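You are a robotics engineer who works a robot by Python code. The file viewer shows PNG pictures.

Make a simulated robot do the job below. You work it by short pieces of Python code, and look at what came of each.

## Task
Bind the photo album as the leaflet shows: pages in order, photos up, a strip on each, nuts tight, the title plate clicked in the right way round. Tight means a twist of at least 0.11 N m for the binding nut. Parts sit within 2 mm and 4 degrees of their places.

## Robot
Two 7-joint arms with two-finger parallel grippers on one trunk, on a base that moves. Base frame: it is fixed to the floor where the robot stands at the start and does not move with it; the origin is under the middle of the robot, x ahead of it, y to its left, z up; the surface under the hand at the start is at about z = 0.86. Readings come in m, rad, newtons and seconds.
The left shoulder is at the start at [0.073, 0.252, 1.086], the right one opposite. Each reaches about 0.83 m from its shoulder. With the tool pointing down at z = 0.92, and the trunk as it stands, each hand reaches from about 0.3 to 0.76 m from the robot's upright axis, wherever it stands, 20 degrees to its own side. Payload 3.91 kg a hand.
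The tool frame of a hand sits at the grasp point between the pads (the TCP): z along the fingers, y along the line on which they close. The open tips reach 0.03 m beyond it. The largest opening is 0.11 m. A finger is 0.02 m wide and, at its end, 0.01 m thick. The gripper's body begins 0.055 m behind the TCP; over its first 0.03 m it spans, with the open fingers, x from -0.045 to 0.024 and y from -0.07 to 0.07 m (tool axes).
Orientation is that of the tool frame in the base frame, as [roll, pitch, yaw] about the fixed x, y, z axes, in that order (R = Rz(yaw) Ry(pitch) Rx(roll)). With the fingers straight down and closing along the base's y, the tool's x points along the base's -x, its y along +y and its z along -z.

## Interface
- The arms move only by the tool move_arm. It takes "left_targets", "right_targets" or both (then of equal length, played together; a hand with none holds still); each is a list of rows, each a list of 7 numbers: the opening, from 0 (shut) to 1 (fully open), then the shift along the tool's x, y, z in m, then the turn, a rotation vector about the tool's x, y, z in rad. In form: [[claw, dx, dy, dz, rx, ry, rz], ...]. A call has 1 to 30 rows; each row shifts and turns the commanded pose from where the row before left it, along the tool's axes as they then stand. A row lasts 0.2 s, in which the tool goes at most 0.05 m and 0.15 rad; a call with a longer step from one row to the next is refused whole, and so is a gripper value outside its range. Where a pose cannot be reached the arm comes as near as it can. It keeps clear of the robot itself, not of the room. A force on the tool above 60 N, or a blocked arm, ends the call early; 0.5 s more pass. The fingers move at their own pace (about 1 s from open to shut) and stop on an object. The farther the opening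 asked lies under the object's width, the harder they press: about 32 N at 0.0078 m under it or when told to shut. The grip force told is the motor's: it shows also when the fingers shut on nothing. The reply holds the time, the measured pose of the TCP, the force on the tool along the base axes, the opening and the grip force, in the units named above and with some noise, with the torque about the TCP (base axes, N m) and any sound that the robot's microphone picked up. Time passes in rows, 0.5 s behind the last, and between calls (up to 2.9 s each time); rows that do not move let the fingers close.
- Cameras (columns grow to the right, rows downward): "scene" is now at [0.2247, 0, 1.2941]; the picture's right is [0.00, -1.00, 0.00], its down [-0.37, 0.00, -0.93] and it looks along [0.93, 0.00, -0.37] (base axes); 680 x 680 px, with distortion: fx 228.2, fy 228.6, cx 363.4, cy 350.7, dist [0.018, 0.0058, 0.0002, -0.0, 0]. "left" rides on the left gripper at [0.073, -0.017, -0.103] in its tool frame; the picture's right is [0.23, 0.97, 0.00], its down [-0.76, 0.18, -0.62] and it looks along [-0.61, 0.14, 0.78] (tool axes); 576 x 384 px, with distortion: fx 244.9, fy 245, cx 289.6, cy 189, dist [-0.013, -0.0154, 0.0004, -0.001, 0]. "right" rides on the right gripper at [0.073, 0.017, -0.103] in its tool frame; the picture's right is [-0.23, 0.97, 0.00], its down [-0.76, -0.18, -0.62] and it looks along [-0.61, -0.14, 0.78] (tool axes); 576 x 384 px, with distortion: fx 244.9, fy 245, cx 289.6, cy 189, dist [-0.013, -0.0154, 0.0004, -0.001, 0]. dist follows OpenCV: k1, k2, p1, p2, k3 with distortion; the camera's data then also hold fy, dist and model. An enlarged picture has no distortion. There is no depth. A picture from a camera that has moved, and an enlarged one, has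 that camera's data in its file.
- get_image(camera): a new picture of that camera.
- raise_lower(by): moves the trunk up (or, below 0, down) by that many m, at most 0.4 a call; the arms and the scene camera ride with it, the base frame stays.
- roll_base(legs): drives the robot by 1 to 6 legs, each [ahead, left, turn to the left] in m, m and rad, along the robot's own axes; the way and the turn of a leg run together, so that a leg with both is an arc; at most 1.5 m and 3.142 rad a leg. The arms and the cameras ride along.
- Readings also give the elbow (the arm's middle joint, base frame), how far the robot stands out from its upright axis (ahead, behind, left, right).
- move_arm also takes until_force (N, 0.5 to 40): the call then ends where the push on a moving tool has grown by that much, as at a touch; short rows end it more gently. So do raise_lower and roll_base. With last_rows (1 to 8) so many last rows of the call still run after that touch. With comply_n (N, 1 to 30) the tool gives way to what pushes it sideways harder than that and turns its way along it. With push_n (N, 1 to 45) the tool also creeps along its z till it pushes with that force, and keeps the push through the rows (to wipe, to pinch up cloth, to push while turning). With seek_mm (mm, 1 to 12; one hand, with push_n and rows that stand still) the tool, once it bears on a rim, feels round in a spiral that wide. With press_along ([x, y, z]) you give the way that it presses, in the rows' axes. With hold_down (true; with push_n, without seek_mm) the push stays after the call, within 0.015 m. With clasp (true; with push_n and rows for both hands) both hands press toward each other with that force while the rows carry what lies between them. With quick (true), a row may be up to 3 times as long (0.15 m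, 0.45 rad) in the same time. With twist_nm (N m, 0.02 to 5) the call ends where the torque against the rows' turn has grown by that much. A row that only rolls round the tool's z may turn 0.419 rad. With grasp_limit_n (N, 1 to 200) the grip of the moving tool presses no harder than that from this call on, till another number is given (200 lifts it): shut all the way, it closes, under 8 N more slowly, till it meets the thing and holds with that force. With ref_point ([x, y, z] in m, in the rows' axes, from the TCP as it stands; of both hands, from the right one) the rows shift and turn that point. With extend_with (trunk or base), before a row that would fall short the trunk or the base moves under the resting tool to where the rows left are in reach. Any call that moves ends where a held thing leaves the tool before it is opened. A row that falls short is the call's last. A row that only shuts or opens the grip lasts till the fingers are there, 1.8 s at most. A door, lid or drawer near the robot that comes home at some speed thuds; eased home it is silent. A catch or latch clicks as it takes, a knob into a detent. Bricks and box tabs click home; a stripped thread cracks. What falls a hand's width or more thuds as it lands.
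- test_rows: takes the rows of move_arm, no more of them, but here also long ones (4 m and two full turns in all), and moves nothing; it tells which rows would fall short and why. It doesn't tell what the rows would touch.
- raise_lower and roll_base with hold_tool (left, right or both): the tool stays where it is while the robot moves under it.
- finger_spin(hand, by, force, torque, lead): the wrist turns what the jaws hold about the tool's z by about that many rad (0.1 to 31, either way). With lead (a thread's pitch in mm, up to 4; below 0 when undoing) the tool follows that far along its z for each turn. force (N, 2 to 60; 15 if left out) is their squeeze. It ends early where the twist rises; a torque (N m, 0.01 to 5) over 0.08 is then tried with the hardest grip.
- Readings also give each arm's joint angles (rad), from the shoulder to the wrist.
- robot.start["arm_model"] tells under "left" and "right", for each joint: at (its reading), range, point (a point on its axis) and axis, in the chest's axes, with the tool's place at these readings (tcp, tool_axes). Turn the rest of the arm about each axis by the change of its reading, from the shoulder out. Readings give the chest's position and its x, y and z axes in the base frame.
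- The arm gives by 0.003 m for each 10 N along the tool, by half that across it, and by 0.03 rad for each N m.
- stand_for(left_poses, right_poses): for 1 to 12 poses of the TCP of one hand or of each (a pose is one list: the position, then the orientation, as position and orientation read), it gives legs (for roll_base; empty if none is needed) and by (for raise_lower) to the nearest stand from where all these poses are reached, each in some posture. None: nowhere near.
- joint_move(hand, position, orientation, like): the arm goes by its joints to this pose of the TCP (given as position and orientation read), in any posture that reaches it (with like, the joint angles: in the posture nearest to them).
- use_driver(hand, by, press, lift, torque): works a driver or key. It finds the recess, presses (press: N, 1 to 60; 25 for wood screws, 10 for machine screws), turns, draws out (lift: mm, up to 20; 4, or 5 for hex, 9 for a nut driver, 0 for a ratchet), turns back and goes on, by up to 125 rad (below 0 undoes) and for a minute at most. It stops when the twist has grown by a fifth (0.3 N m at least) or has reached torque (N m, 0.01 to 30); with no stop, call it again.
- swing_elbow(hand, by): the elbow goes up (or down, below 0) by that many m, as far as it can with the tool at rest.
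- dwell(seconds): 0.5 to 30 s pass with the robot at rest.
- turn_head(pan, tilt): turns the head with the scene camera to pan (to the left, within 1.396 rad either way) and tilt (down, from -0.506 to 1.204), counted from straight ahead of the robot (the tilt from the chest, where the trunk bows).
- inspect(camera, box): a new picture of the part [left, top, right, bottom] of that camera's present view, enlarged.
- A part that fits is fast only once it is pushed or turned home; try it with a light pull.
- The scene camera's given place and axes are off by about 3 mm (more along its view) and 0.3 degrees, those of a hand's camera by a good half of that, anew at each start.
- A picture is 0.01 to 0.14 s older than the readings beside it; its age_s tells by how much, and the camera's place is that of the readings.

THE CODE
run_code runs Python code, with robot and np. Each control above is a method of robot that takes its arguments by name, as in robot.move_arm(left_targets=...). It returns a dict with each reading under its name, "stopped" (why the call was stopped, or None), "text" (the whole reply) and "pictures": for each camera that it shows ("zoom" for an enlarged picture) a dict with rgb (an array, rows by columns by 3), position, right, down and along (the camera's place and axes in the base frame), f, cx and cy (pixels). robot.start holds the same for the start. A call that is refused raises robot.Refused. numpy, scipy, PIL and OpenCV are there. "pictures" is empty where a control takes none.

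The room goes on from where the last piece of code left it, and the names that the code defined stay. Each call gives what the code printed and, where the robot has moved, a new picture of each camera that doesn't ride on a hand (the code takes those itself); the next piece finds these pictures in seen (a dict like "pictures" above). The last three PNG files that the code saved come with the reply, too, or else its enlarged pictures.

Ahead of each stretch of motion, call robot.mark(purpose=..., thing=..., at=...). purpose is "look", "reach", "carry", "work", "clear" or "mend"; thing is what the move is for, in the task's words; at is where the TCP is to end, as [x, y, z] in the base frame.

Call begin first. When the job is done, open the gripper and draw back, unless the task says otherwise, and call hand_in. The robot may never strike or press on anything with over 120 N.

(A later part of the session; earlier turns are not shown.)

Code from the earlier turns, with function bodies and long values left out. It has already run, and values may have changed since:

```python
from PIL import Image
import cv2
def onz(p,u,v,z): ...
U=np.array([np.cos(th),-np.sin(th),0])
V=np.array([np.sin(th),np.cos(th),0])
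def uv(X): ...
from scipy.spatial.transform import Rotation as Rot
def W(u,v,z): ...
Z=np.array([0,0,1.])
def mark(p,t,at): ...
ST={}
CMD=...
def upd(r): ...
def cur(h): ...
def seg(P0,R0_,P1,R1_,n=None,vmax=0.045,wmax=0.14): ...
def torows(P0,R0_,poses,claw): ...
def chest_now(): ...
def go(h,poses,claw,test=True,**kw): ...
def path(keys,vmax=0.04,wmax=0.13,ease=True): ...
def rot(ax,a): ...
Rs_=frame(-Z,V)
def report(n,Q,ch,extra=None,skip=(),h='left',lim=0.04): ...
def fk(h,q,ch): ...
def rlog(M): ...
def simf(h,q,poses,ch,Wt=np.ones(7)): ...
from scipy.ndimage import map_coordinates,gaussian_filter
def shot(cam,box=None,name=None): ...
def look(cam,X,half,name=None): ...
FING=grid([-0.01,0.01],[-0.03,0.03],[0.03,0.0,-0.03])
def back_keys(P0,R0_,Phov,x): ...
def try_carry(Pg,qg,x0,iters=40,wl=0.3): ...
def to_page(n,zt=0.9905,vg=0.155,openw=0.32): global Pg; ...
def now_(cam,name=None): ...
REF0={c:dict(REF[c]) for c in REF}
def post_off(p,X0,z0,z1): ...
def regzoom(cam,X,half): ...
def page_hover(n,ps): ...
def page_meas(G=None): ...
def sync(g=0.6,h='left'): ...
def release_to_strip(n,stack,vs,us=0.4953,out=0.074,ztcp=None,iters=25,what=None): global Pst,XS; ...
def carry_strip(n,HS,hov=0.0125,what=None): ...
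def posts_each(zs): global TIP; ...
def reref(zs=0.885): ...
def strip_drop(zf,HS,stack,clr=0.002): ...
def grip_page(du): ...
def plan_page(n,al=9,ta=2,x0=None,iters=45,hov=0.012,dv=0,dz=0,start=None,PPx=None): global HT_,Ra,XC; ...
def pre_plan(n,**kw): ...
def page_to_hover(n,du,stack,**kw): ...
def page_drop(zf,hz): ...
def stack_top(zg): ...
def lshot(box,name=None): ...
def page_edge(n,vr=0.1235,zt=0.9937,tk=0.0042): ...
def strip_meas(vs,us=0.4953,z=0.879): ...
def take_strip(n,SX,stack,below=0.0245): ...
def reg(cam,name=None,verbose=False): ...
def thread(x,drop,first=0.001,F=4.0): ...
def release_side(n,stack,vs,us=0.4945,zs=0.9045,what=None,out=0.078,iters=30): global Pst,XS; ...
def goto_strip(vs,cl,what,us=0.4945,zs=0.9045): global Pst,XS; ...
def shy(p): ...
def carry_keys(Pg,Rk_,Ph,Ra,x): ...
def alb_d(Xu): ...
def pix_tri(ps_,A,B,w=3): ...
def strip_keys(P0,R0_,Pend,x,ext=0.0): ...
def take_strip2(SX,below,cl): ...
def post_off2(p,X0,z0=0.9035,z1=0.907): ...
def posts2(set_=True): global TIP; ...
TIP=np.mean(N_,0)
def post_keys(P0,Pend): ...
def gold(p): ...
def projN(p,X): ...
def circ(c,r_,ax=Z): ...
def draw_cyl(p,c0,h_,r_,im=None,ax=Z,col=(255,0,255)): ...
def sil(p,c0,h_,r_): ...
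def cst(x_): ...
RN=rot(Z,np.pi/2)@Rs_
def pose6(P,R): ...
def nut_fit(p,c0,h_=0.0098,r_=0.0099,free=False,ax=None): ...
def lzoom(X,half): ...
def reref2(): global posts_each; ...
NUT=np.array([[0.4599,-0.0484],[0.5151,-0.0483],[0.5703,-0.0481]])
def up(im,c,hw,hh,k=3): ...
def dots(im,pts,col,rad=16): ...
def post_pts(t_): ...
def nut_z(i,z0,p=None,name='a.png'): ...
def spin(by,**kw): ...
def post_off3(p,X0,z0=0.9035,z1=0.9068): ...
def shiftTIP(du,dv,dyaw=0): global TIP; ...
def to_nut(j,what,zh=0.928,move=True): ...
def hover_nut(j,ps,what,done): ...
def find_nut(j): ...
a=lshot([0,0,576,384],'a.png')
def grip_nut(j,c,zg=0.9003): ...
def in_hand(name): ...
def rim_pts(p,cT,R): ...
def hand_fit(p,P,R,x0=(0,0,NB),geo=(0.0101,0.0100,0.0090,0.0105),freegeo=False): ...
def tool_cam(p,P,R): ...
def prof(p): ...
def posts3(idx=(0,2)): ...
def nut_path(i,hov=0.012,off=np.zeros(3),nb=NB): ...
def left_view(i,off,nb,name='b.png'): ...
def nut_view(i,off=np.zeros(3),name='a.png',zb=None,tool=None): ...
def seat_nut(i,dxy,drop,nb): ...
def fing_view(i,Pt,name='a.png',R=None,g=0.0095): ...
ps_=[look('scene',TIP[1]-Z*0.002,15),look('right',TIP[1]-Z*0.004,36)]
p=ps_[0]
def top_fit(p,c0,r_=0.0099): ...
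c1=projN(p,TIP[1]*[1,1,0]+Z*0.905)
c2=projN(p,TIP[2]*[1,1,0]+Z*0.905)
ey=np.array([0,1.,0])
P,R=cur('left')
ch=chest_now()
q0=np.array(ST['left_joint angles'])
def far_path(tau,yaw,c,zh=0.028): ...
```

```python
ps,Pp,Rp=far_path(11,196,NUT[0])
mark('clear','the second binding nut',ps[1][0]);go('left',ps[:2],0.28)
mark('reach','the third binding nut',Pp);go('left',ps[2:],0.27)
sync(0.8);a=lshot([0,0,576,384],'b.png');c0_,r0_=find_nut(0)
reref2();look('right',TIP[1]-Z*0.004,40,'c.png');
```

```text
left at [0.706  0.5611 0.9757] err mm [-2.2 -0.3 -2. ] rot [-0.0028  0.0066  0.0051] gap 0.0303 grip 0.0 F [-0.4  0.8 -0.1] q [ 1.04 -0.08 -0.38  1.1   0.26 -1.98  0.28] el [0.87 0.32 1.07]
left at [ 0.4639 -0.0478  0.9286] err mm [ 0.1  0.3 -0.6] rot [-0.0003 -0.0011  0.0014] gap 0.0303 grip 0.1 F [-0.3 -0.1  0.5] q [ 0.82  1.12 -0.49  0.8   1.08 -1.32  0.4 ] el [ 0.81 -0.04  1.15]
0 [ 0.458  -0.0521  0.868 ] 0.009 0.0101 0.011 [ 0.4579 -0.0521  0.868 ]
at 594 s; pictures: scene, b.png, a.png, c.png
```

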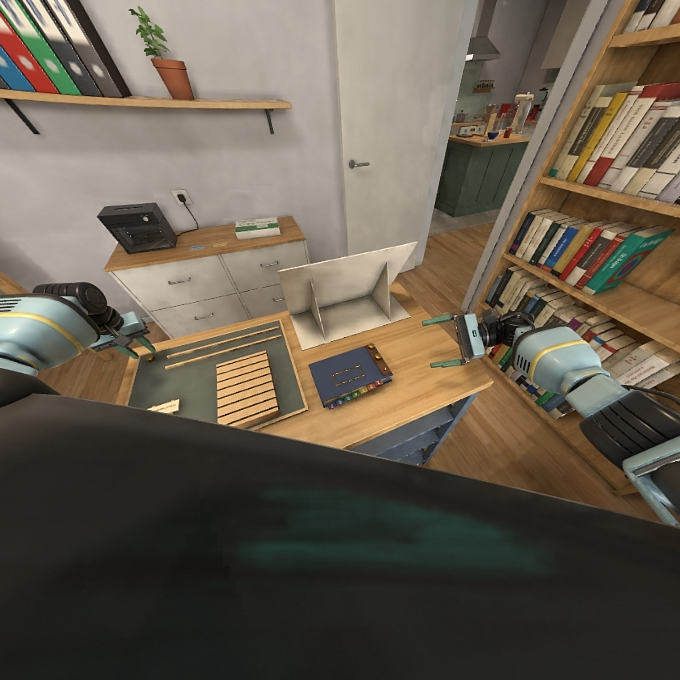

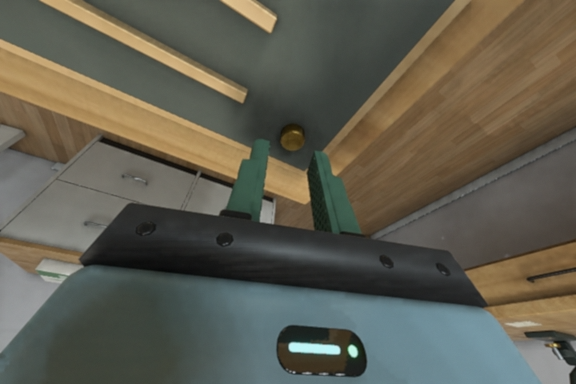

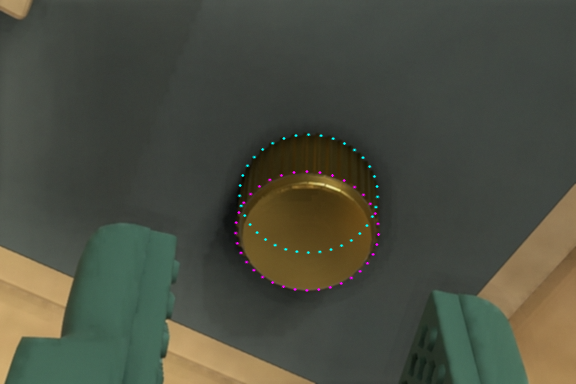

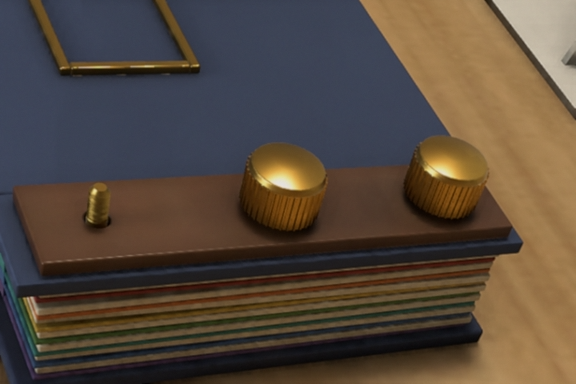

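```python
P,R=CMD['left'];cN=W(0.4585,-0.052,0.868);Pp=cN+Z*0.008-Rp[:,2]*0.0265;d=Pp-P
mark('reach','the third binding nut',Pp)
ps=seg(P,R,Pp-Z*d[2]*0.55,Rp,n=1)+seg(Pp-Z*d[2]*0.55,Rp,Pp,Rp,n=2)
r=go('left',ps+[ps[-1]],[0.27]*3+[0.0])
p=lzoom(cN+Z*0.005,36);im=draw_cyl(p,cN,0.009,0.01);Image.fromarray(cv2.resize(im,None,fx=1.6,fy=1.6,interpolation=cv2.INTER_CUBIC)).save('a.png');look('scene',cN+Z*0.01,18,'b.png');
posts3((0,))
```

```text
left at [ 0.464  -0.0486  0.9028] err mm [0.6 2.  0.8] rot [-0.0005  0.004   0.0012] gap 0.0187 grip 31.9 F [ 0.3 -0.4 -0.2] q [ 0.82  1.08 -0.5   0.73  1.07 -1.26  0.37] el [ 0.81 -0.03  1.14]
posts [0.58 0.46] -0.0 [4.4, 4.7] res [0. 0.]
[[0.8038, 0.5847], [0.7577, 0.5842], [0.7117, 0.5837]]
at 595 s; pictures: scene, a.png, b.png
```

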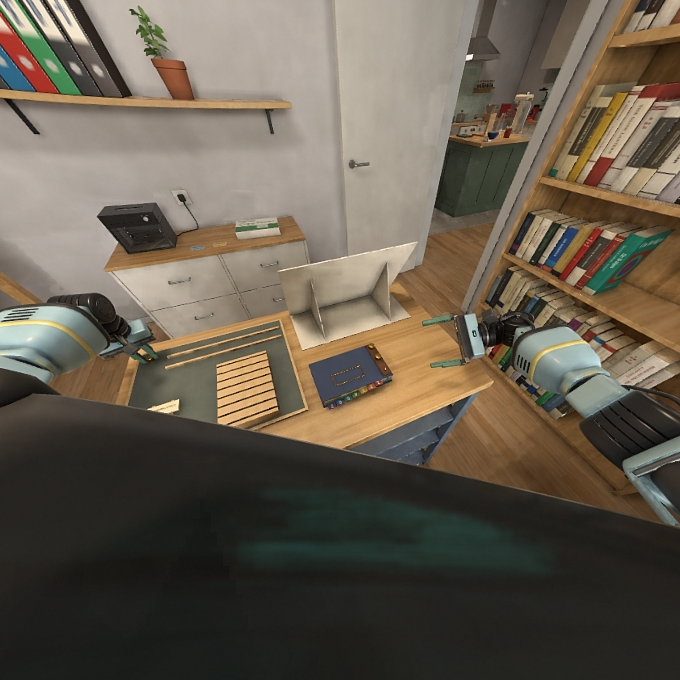

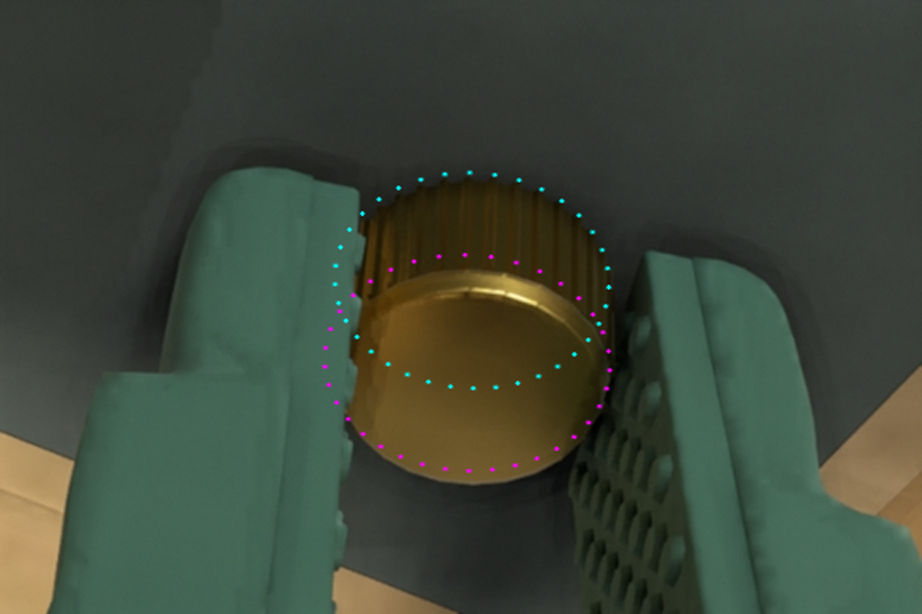

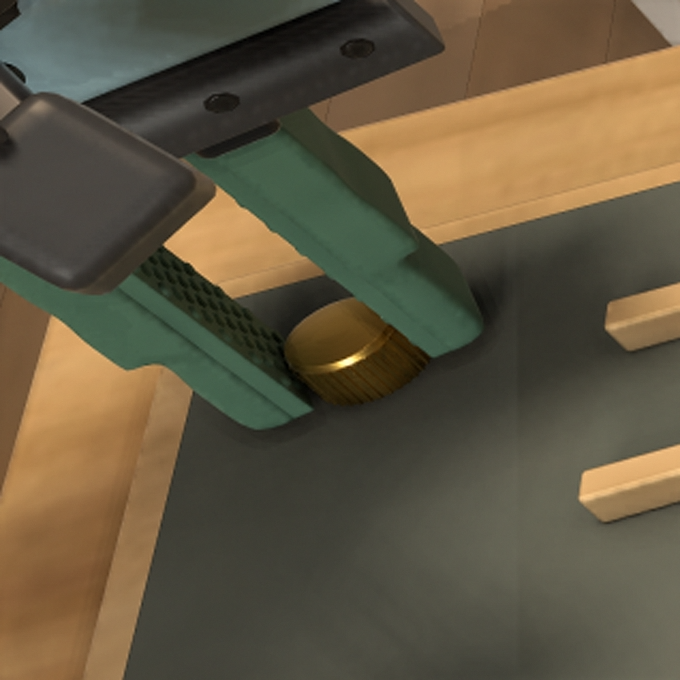

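```python
cT=Rp.T@(cN-Pp)+np.array([-0.0005,0,-0.0003]);sync(0.5);P,R=CMD['left'];Rq=RN@rot(ey,-np.radians(11))
Pe=TIP[0]+Z*0.0145-Rq@cT;Ry=lambda d_:rot(Z,np.radians(d_))@Rq
k=[(P,R),(P+Z*0.035+V*0.004+U*0.003,R),(W(0.64,0.22,0.98),Ry(58)),(Pe+Z*0.02-V*0.05-U*0.015,Ry(6)),(Pe+Z*0.008,Rq)]
ps=path(k)+[(Pe,Rq)];Q,E=simf('left',np.array(ST['left_joint angles']),ps,chest_now());report('plan',Q[2:],chest_now(),FING,lim=0.045);print(E,cT,Q[:,5].round(2))
Pv=TIP[0]*[1,1,0]+Z*0.937
ex=[(Pv,RN)]+[(Pv,rot(Z,-a_)@RN) for a_ in(0.7,1.4,2.1,2.8)]
print(robot.test_rows(left_targets=torows(P,R,ps+ex,0.0))['text'])
print([uv(p_).round(3).tolist() for p_,_ in ps])
```

```text
plan 20 q [ 1.09  0.24 -1.03  1.5   0.92 -1.64  0.04] el [0.81 0.24 1.08] dq 0.18 min|j6| 1.34 {'held-posts': 0.016}
0.0003989641513953845 [0.001  0.     0.0341] [-1.31 -1.35 -1.35 -1.34 -1.34 -1.35 -1.38 -1.42 -1.47 -1.52 -1.57 -1.62 -1.66 -1.7  -1.72 -1.73 -1.74 -1.73 -1.71 -1.68 -1.66 -1.64]
every row is in reach
[[0.465, -0.048, 0.925], [0.474, -0.036, 0.946], [0.492, -0.01, 0.957], [0.514, 0.022, 0.965], [0.535, 0.053, 0.97], [0.556, 0.085, 0.973], [0.577, 0.118, 0.976], [0.598, 0.15, 0.978], [0.618, 0.183, 0.979], [0.638, 0.216, 0.98], [0.657, 0.25, 0.98], [0.675, 0.284, 0.98], [0.693, 0.318, 0.98], [0.711, 0.352, 0.979], [0.728, 0.387, 0.979], [0.745, 0.422, 0.978], [0.761, 0.457, 0.977], [0.775, 0.493, 0.976], [0.789, 0.529, 0.975], [0.8, 0.565, 0.968], [0.804, 0.579, 0.963], [0.804, 0.579, 0.955]]
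at 595 s; pictures: scene
```

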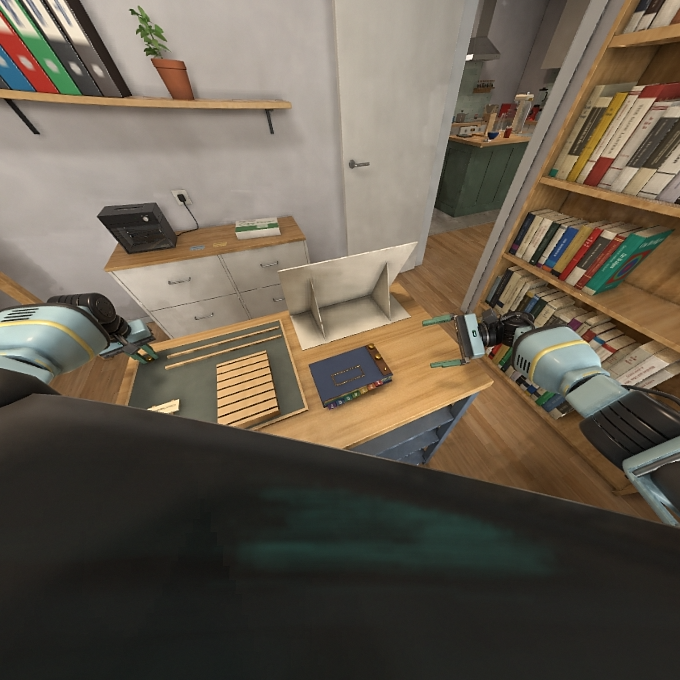

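```python
mark('carry','the third binding nut',Pe-Z*0.017)
r=go('left',ps,0.0);DONE=[1,2];P,R=CMD['left'];c0=P+R@cT
nut_view(0,zb=c0[2]);left_view(0,(c0-P)*[1,1,0],(P-c0)[2])
```

```text
left at [0.8037 0.5794 0.9554] err mm [-0.1  0.2  0.1] rot [-0.002   0.0075 -0.0012] gap 0.0187 grip 31.7 F [ 0.5 -0.2  0.5] q [ 1.08  0.24 -1.03  1.5   0.91 -1.64  0.04] el [0.81 0.24 1.08]
at 600 s; pictures: scene, a.png, b.png
```

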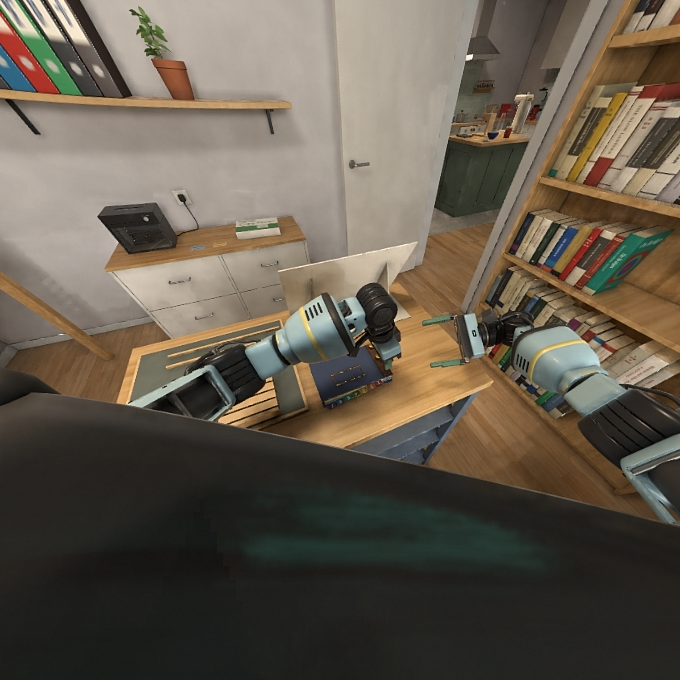

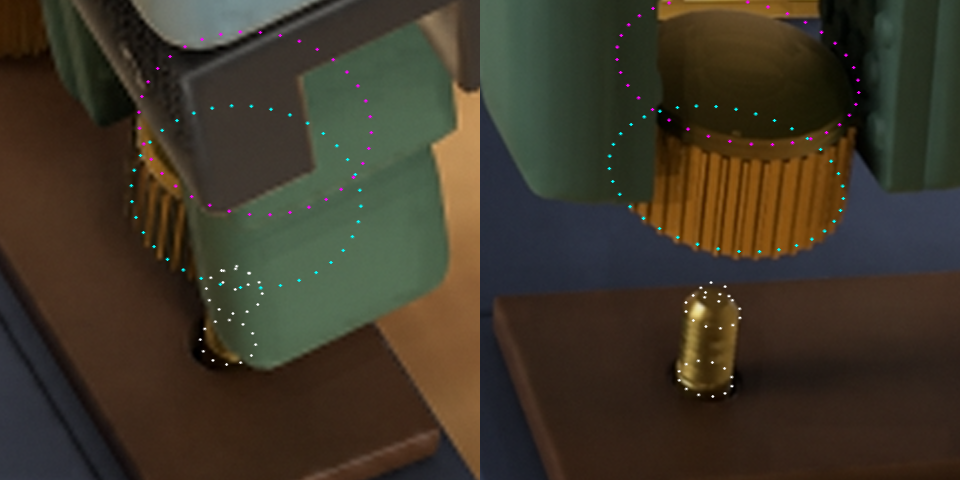

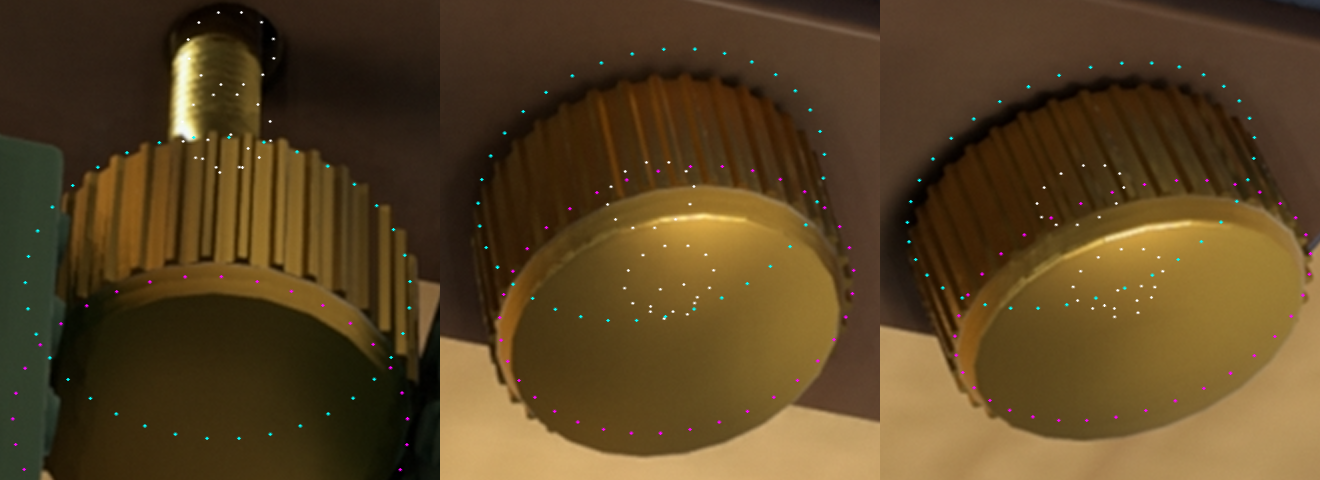

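```python
P,R=CMD['left'];z_start=cur('left')[0][2];P1=P+W(0.0006,0.0001,-0.008);P2=P1-Z*0.0105
r=go('left',[(P1,R)]+seg(P1,R,P2,R,n=5),0.0,until_force=3);dz=z_start-cur('left')[0][2];print(dz)
if r['stopped']: CMD['left']=(P2*[1,1,0]+Z*(P[2]-dz),R)
nut_view(0,zb=0.9045)
```

```text
STOPPED stopped in row 4 (left hand): the force on the tool changed by as much as was asked; the commanded pose now lies on the row's line, as far along as the tool got
left at [0.8046 0.5773 0.9436] err mm [ 0.2 -2.   6.8] rot [-0.003   0.0055 -0.0006] gap 0.0187 grip 32.8 F [-0.   0.8  0.6] q [ 1.07  0.25 -1.04  1.5   0.9  -1.62  0.04] el [0.82 0.24 1.07]
  > stopped in row 4 (left hand): the force on the tool changed by as much as was asked; the commanded pose now lies on the row's line, as far along as the tool got
0.011800000000000033
at 602 s; pictures: scene, a.png
```

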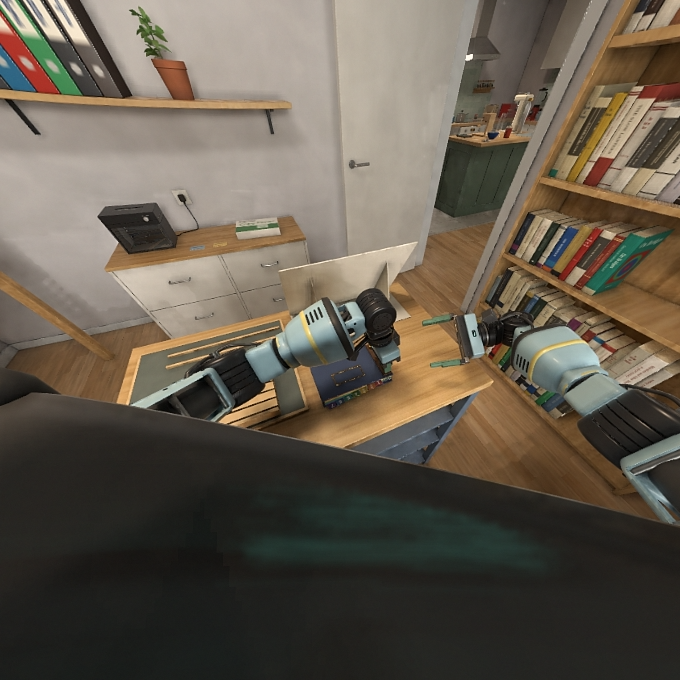

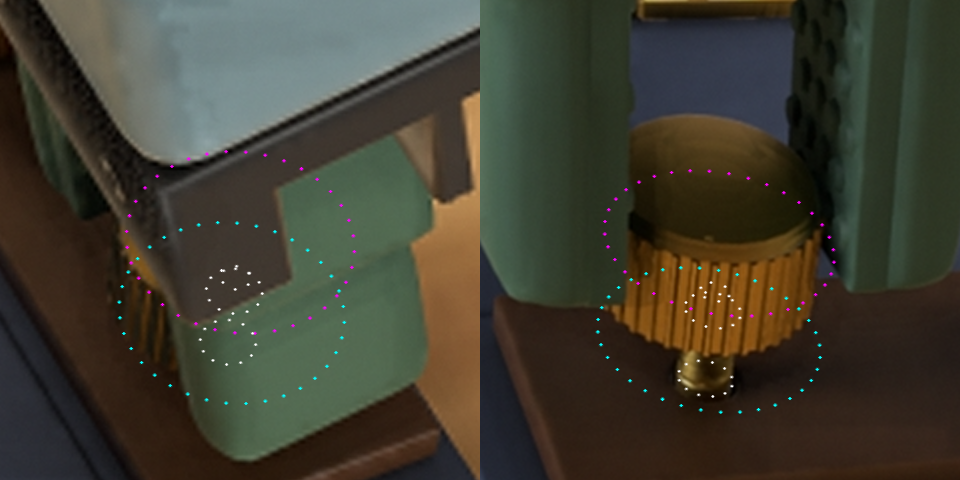

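```python
nut_view(0,zb=0.9100);P,R=CMD['left'];c0=P+R@cT;left_view(0,(c0-P)*[1,1,0],(P-c0)[2])
for _ in range(3):
    r=upd(robot.move_arm(left_targets=[[0,0,0,0,0,0,0]])) if False else None
print(uv(P),uv(c0))
```

```text
[0.8044 0.5793 0.9435] [0.8044 0.5848 0.9099]
at 602 s; pictures: a.png, b.png
```

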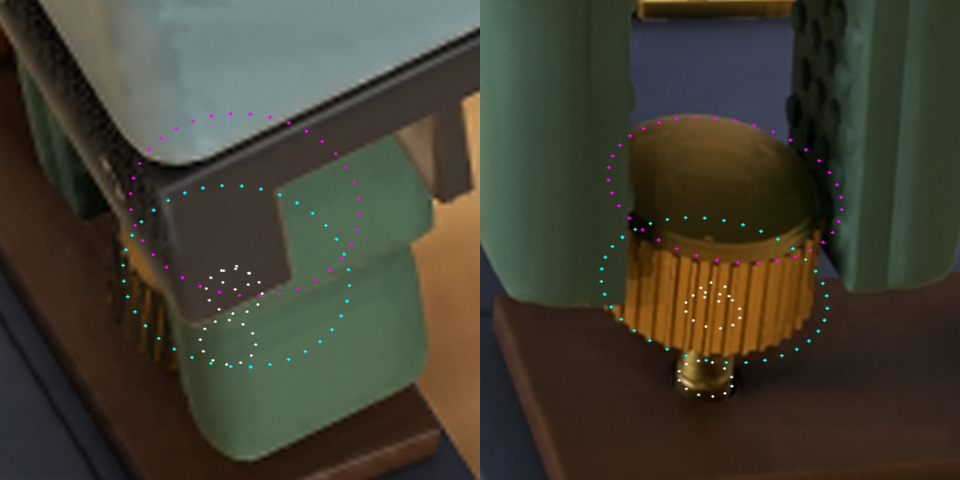

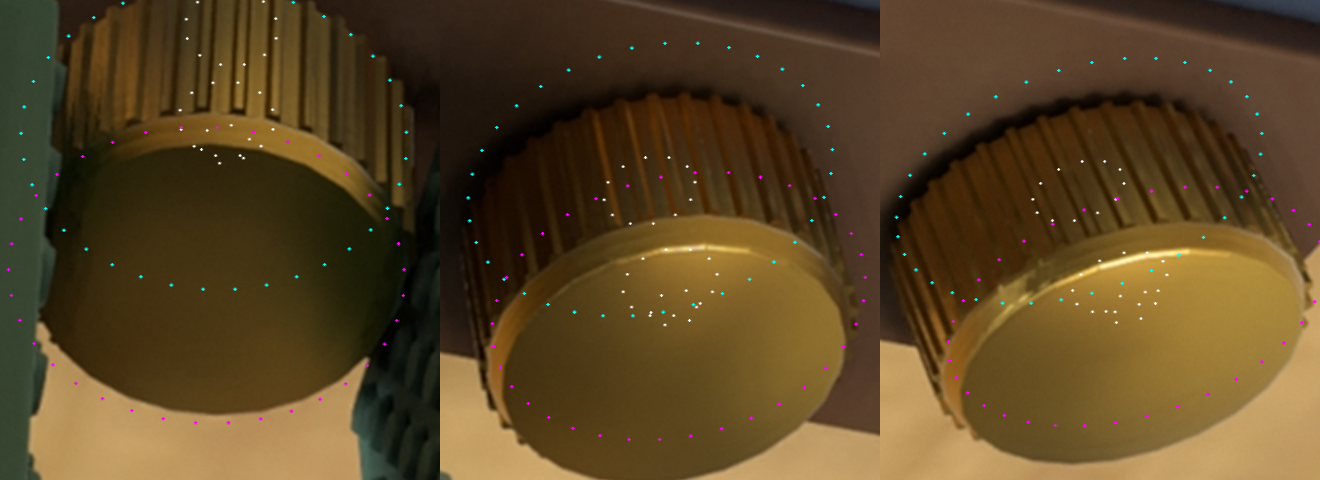

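```python
P,R=CMD['left'];P1=P+W(-0.0007,0.0018,0.0015)
mark('mend','the third binding nut',P1-Z*0.007)
r=go('left',[(P+W(-0.0002,0.0005,0.0015),R),(P1,R)],0.0);nut_view(0,zb=0.911)
```

```text
left at [0.8043 0.5811 0.9453] err mm [ 0.6 -0.   0.3] rot [-0.003   0.0055 -0.0006] gap 0.0187 grip 32.1 F [-0.   0.5  0.3] q [ 1.07  0.24 -1.04  1.49  0.9  -1.62  0.03] el [0.82 0.24 1.08]
at 602 s; pictures: scene, a.png
```

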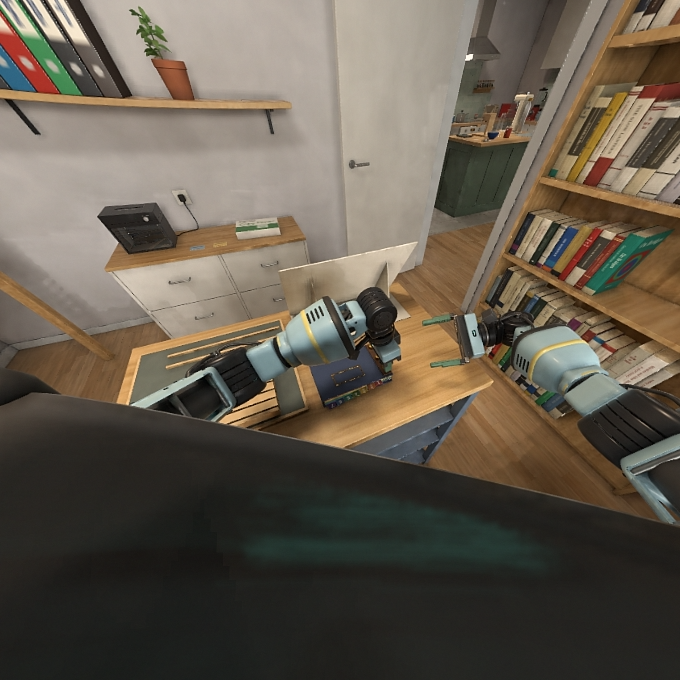

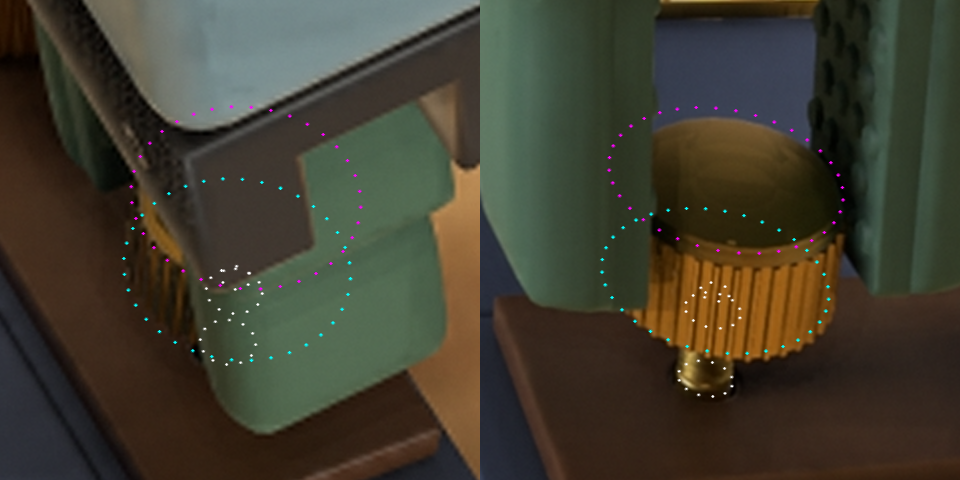

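```python
P,R=CMD['left'];z_start=cur('left')[0][2];P2=P+W(0,0.0003,-0.0085)
mark('carry','the third binding nut',P2)
r=go('left',seg(P,R,P2,R,n=5),0.0,until_force=3);dz=z_start-cur('left')[0][2];print(dz)
if r['stopped']: CMD['left']=(P2*[1,1,0]+Z*(P[2]-dz),R)
nut_view(0,zb=0.9045)
```

```text
STOPPED stopped in row 5 (left hand): the force on the tool changed by as much as was asked; the commanded pose now lies on the row's line, as far along as the tool got
left at [0.8044 0.5794 0.9385] err mm [ 0.7 -1.9  2. ] rot [-0.003   0.0055 -0.0006] gap 0.0187 grip 32.1 F [ 0.1 -0.8  0.3] q [ 1.06  0.24 -1.04  1.48  0.89 -1.61  0.03] el [0.82 0.24 1.07]
  > stopped in row 5 (left hand): the force on the tool changed by as much as was asked; the commanded pose now lies on the row's line, as far along as the tool got
0.006800000000000028
at 604 s; pictures: scene, a.png
```

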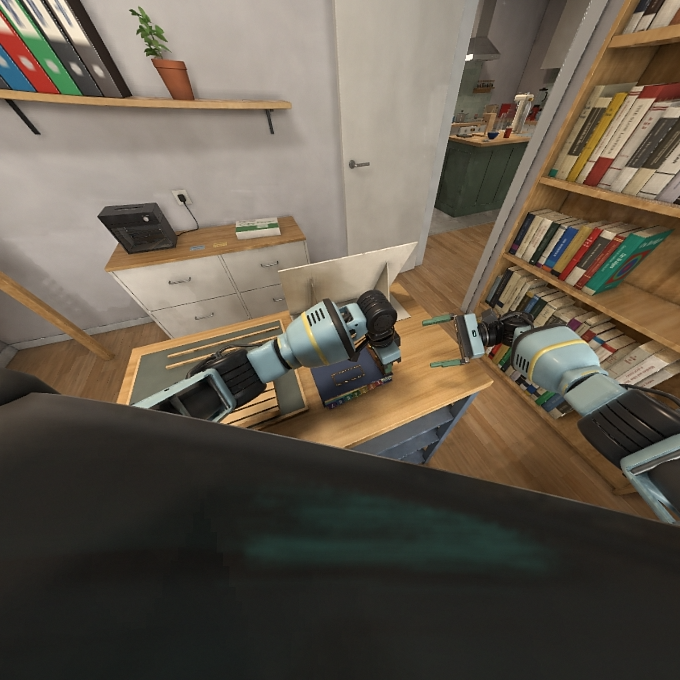

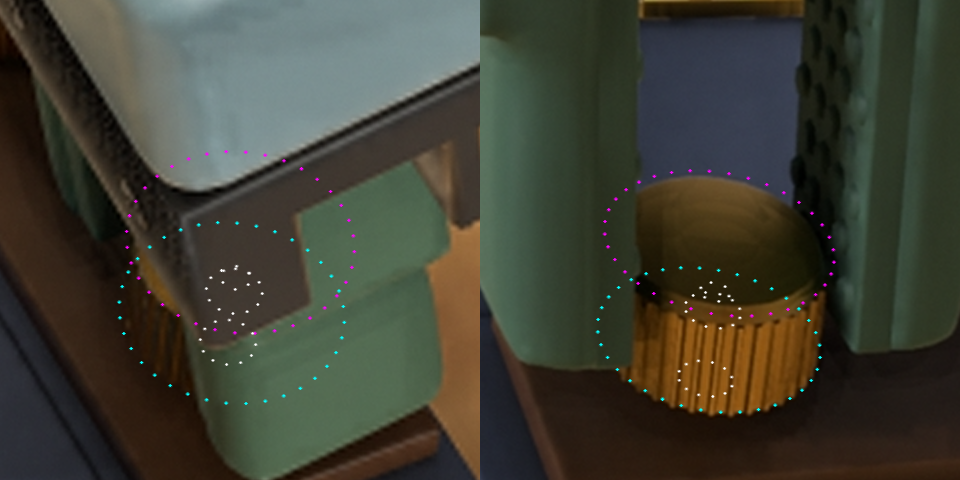

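```python
P,R=CMD['left'];c0=P+R@cT;P1=c0+Z*0.0327
Rm=cur('left')[1];Rv=Rot.from_rotvec(-0.7*rlog(Rm@R.T)).as_matrix()@RN
mark('work','the third binding nut',P1-Z*0.005)
piv=c0+Z*0.004;ps=[(P,R)]
for f_ in(0.35,0.7,1.0):
    Rf=Rot.from_rotvec(rlog(Rv@R.T)*f_).as_matrix();ps.append((piv+Rf@(P-piv)+f_*(P1-piv-Rv@R.T@(P-piv)),Rf@R))
r=go('left',ps,0.27);in_hand('a.png');fing_view(0,TIP[0]*[1,1,0]+Z*0.937,'b.png',g=0.015)
```

```text
left at [0.805  0.5866 0.9387] err mm [ 1.3 -0.3  1.4] rot [-0.0001  0.0033  0.0009] gap 0.0297 grip 0.3 F [-0.6  1.  -0.2] q [ 1.14  0.13 -1.09  1.29  0.92 -1.74  0.  ] el [0.83 0.28 1.09]
at 605 s; pictures: scene, a.png, b.png
```

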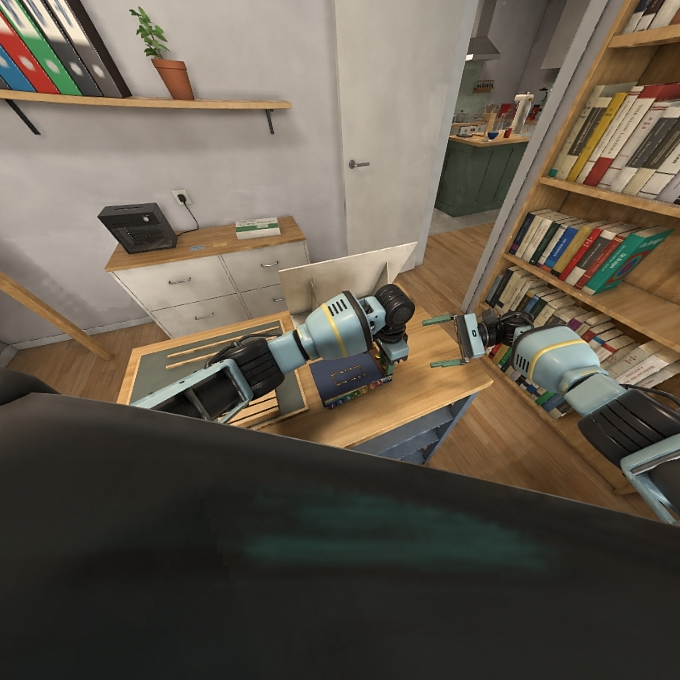

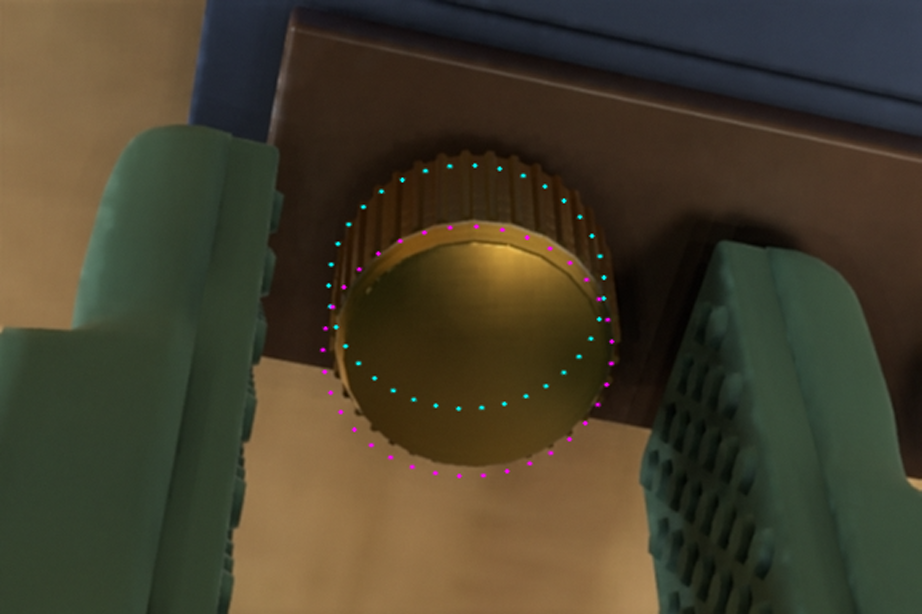

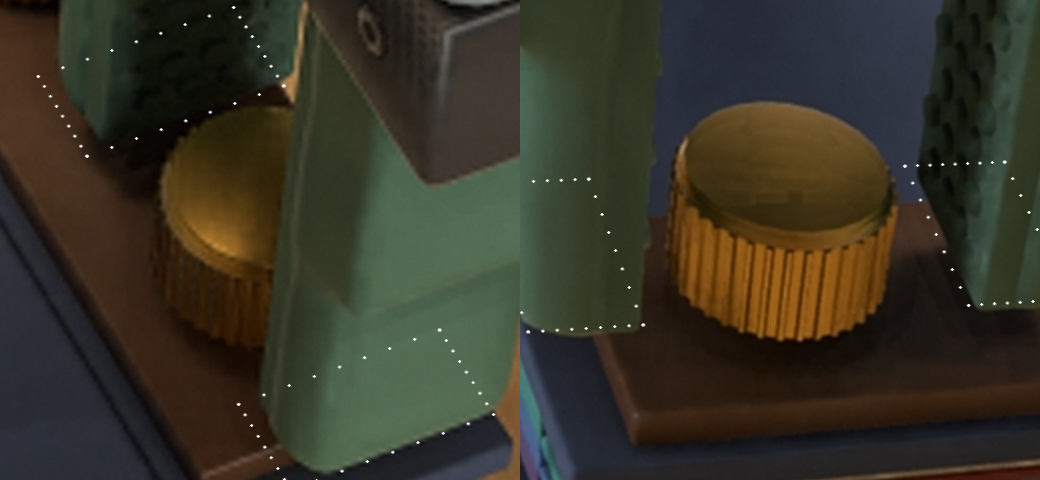

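```python
r=spin(22,force=15,lead=0.8,torque=0.16)
p=[shot('scene',REF0['scene']['box'],'a.png'),shot('right',REF0['right']['box'],'b.png')]
```

```text
t 669.2 None [0.8052 0.5848 0.9337] [-0.    -0.013 -2.815] gap 0.0309 q [ 1.24  0.17 -1.26  1.28  1.08 -1.65 -2.74] el [0.81 0.28 1.12]
  > fingers rolled: 21.642
  > strokes: 8
at 669 s; pictures: scene, a.png, b.png
```

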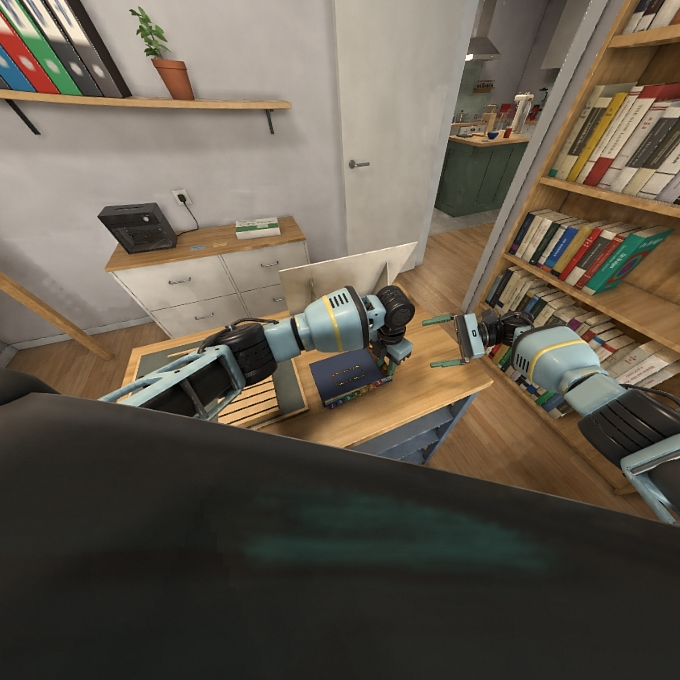

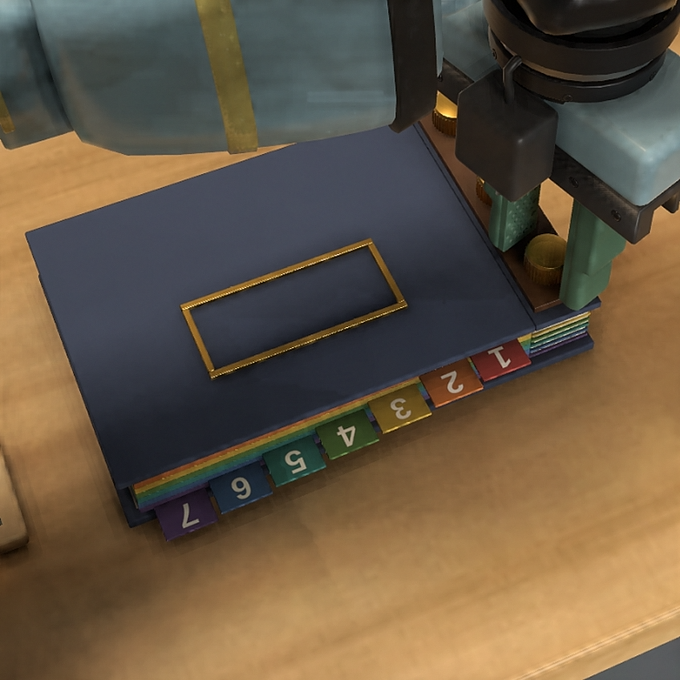

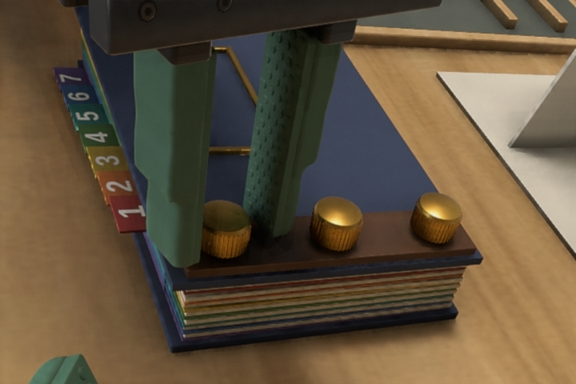

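```python
print(ST['t'],uv(cur('left')[0]).round(4),ST['left_finger_gap'],np.round(ST['left_joint angles'],2))
p=look('right',TIP[1]-Z*0.004,40)
Image.fromarray(np.asarray(p['rgb']).astype(np.uint8)).resize((1152,768),Image.BICUBIC).save('b.png')
```

```text
669.2 [0.8052 0.5848 0.9337] 0.0309 [ 1.24  0.17 -1.26  1.28  1.08 -1.65 -2.74]
at 669 s; pictures: b.png
```

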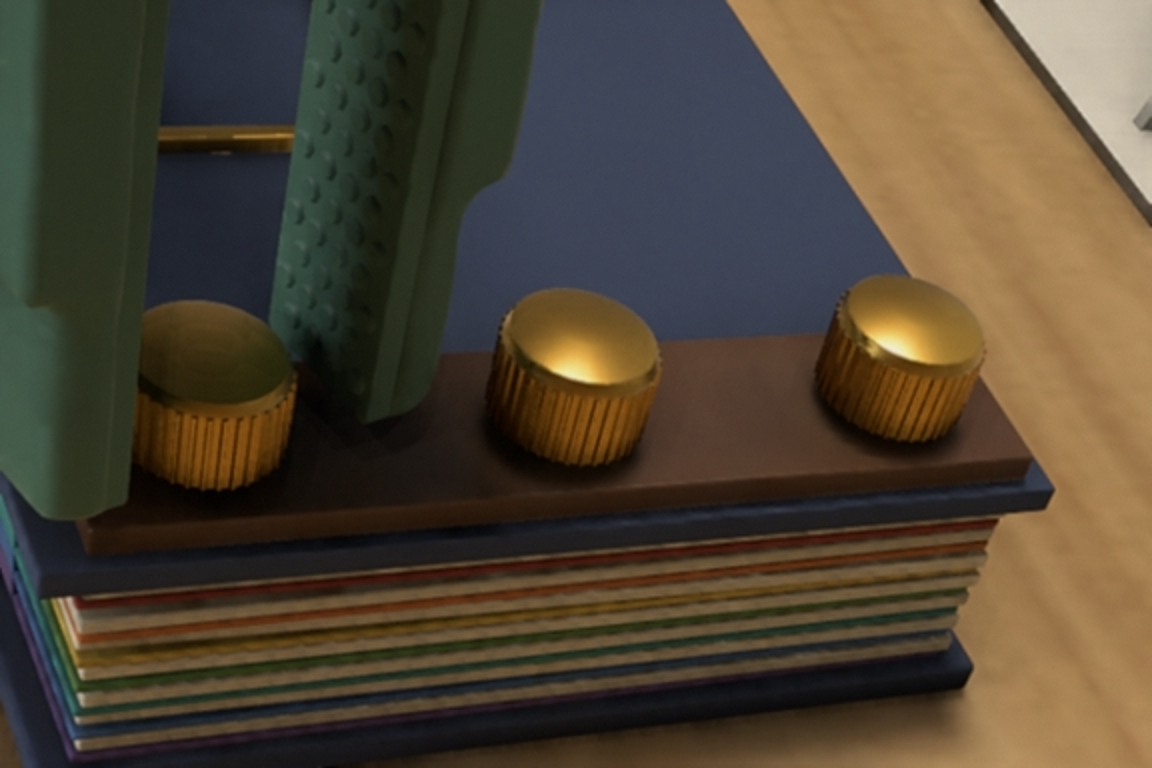

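```python
print([round(nut_z(i,0.900,p,name=None),5) for i in range(3)])
print([projN(p,circ(TIP[i]*[1,1,0]+Z*0.8995,0.0101))[:,1].max().round(1)*2 for i in range(3)],[projN(p,circ(TIP[i]*[1,1,0]+Z*0.9015,0.0101))[:,1].max().round(1)*2 for i in range(3)])
im=None
for i in range(3): im=draw_cyl(p,TIP[i]*[1,1,0]+Z*0.8995,0.0105,0.0101,im=im)
Image.fromarray(im).resize((1152,768),Image.BICUBIC).save('b.png')
```

```text
[np.float64(0.90085), np.float64(0.9001), np.float64(0.89985)]
[np.float64(498.8), np.float64(469.6), np.float64(443.6)] [np.float64(485.0), np.float64(456.4), np.float64(431.0)]
at 669 s; pictures: b.png
```

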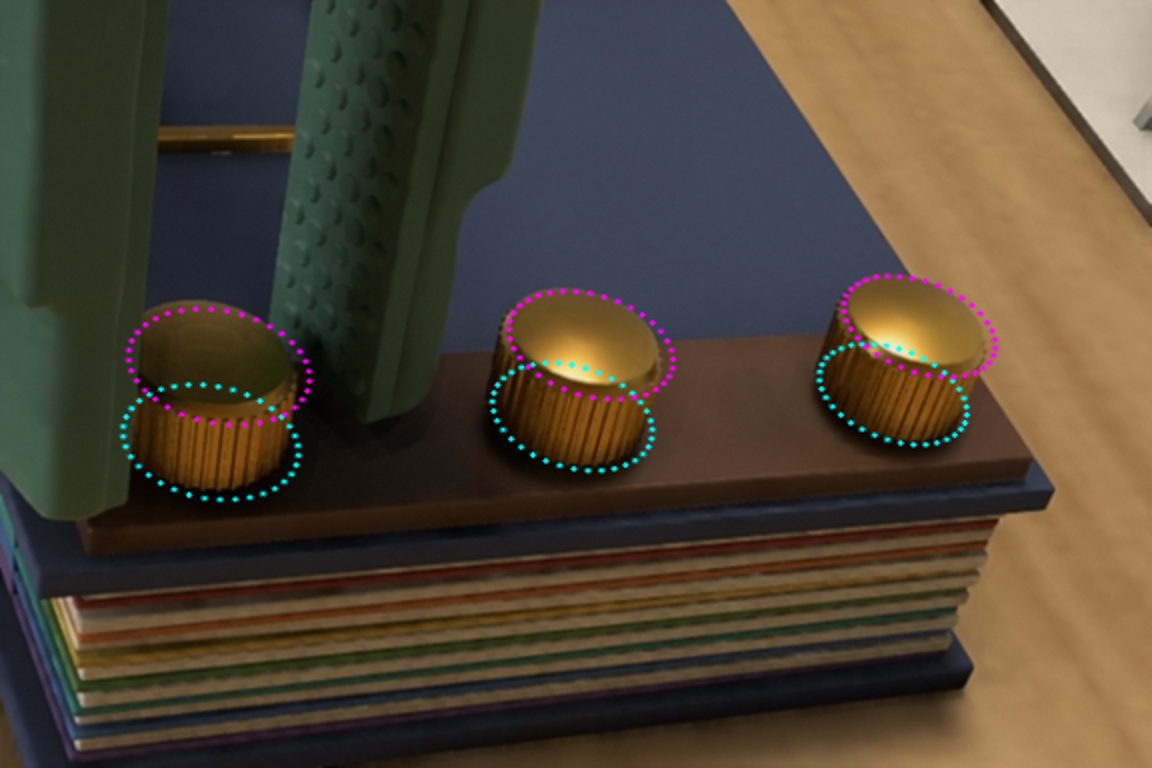

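```python
mark('work','the third binding nut',cur('left')[0]-Z*0.0015)
r=spin(21,force=15,lead=0.8,torque=0.16)
p=[shot('scene',REF0['scene']['box'],'a.png'),look('right',TIP[1]-Z*0.004,40)]
Image.fromarray(np.asarray(p[1]['rgb']).astype(np.uint8)).resize((1152,768),Image.BICUBIC).save('b.png')
print([round(nut_z(i,0.900,p[1],name=None),5) for i in range(3)])
```

```text
t 728.4 None [0.8053 0.5847 0.9309] [ 0.001 -0.023 -2.82 ] gap 0.0303 q [ 1.23  0.16 -1.24  1.28  1.05 -1.66 -2.76] el [0.81 0.28 1.11]
  > fingers rolled: 15.708
  > strokes: 6
[np.float64(0.90055), np.float64(0.9001), np.float64(0.89985)]
at 728 s; pictures: scene, a.png, b.png
```

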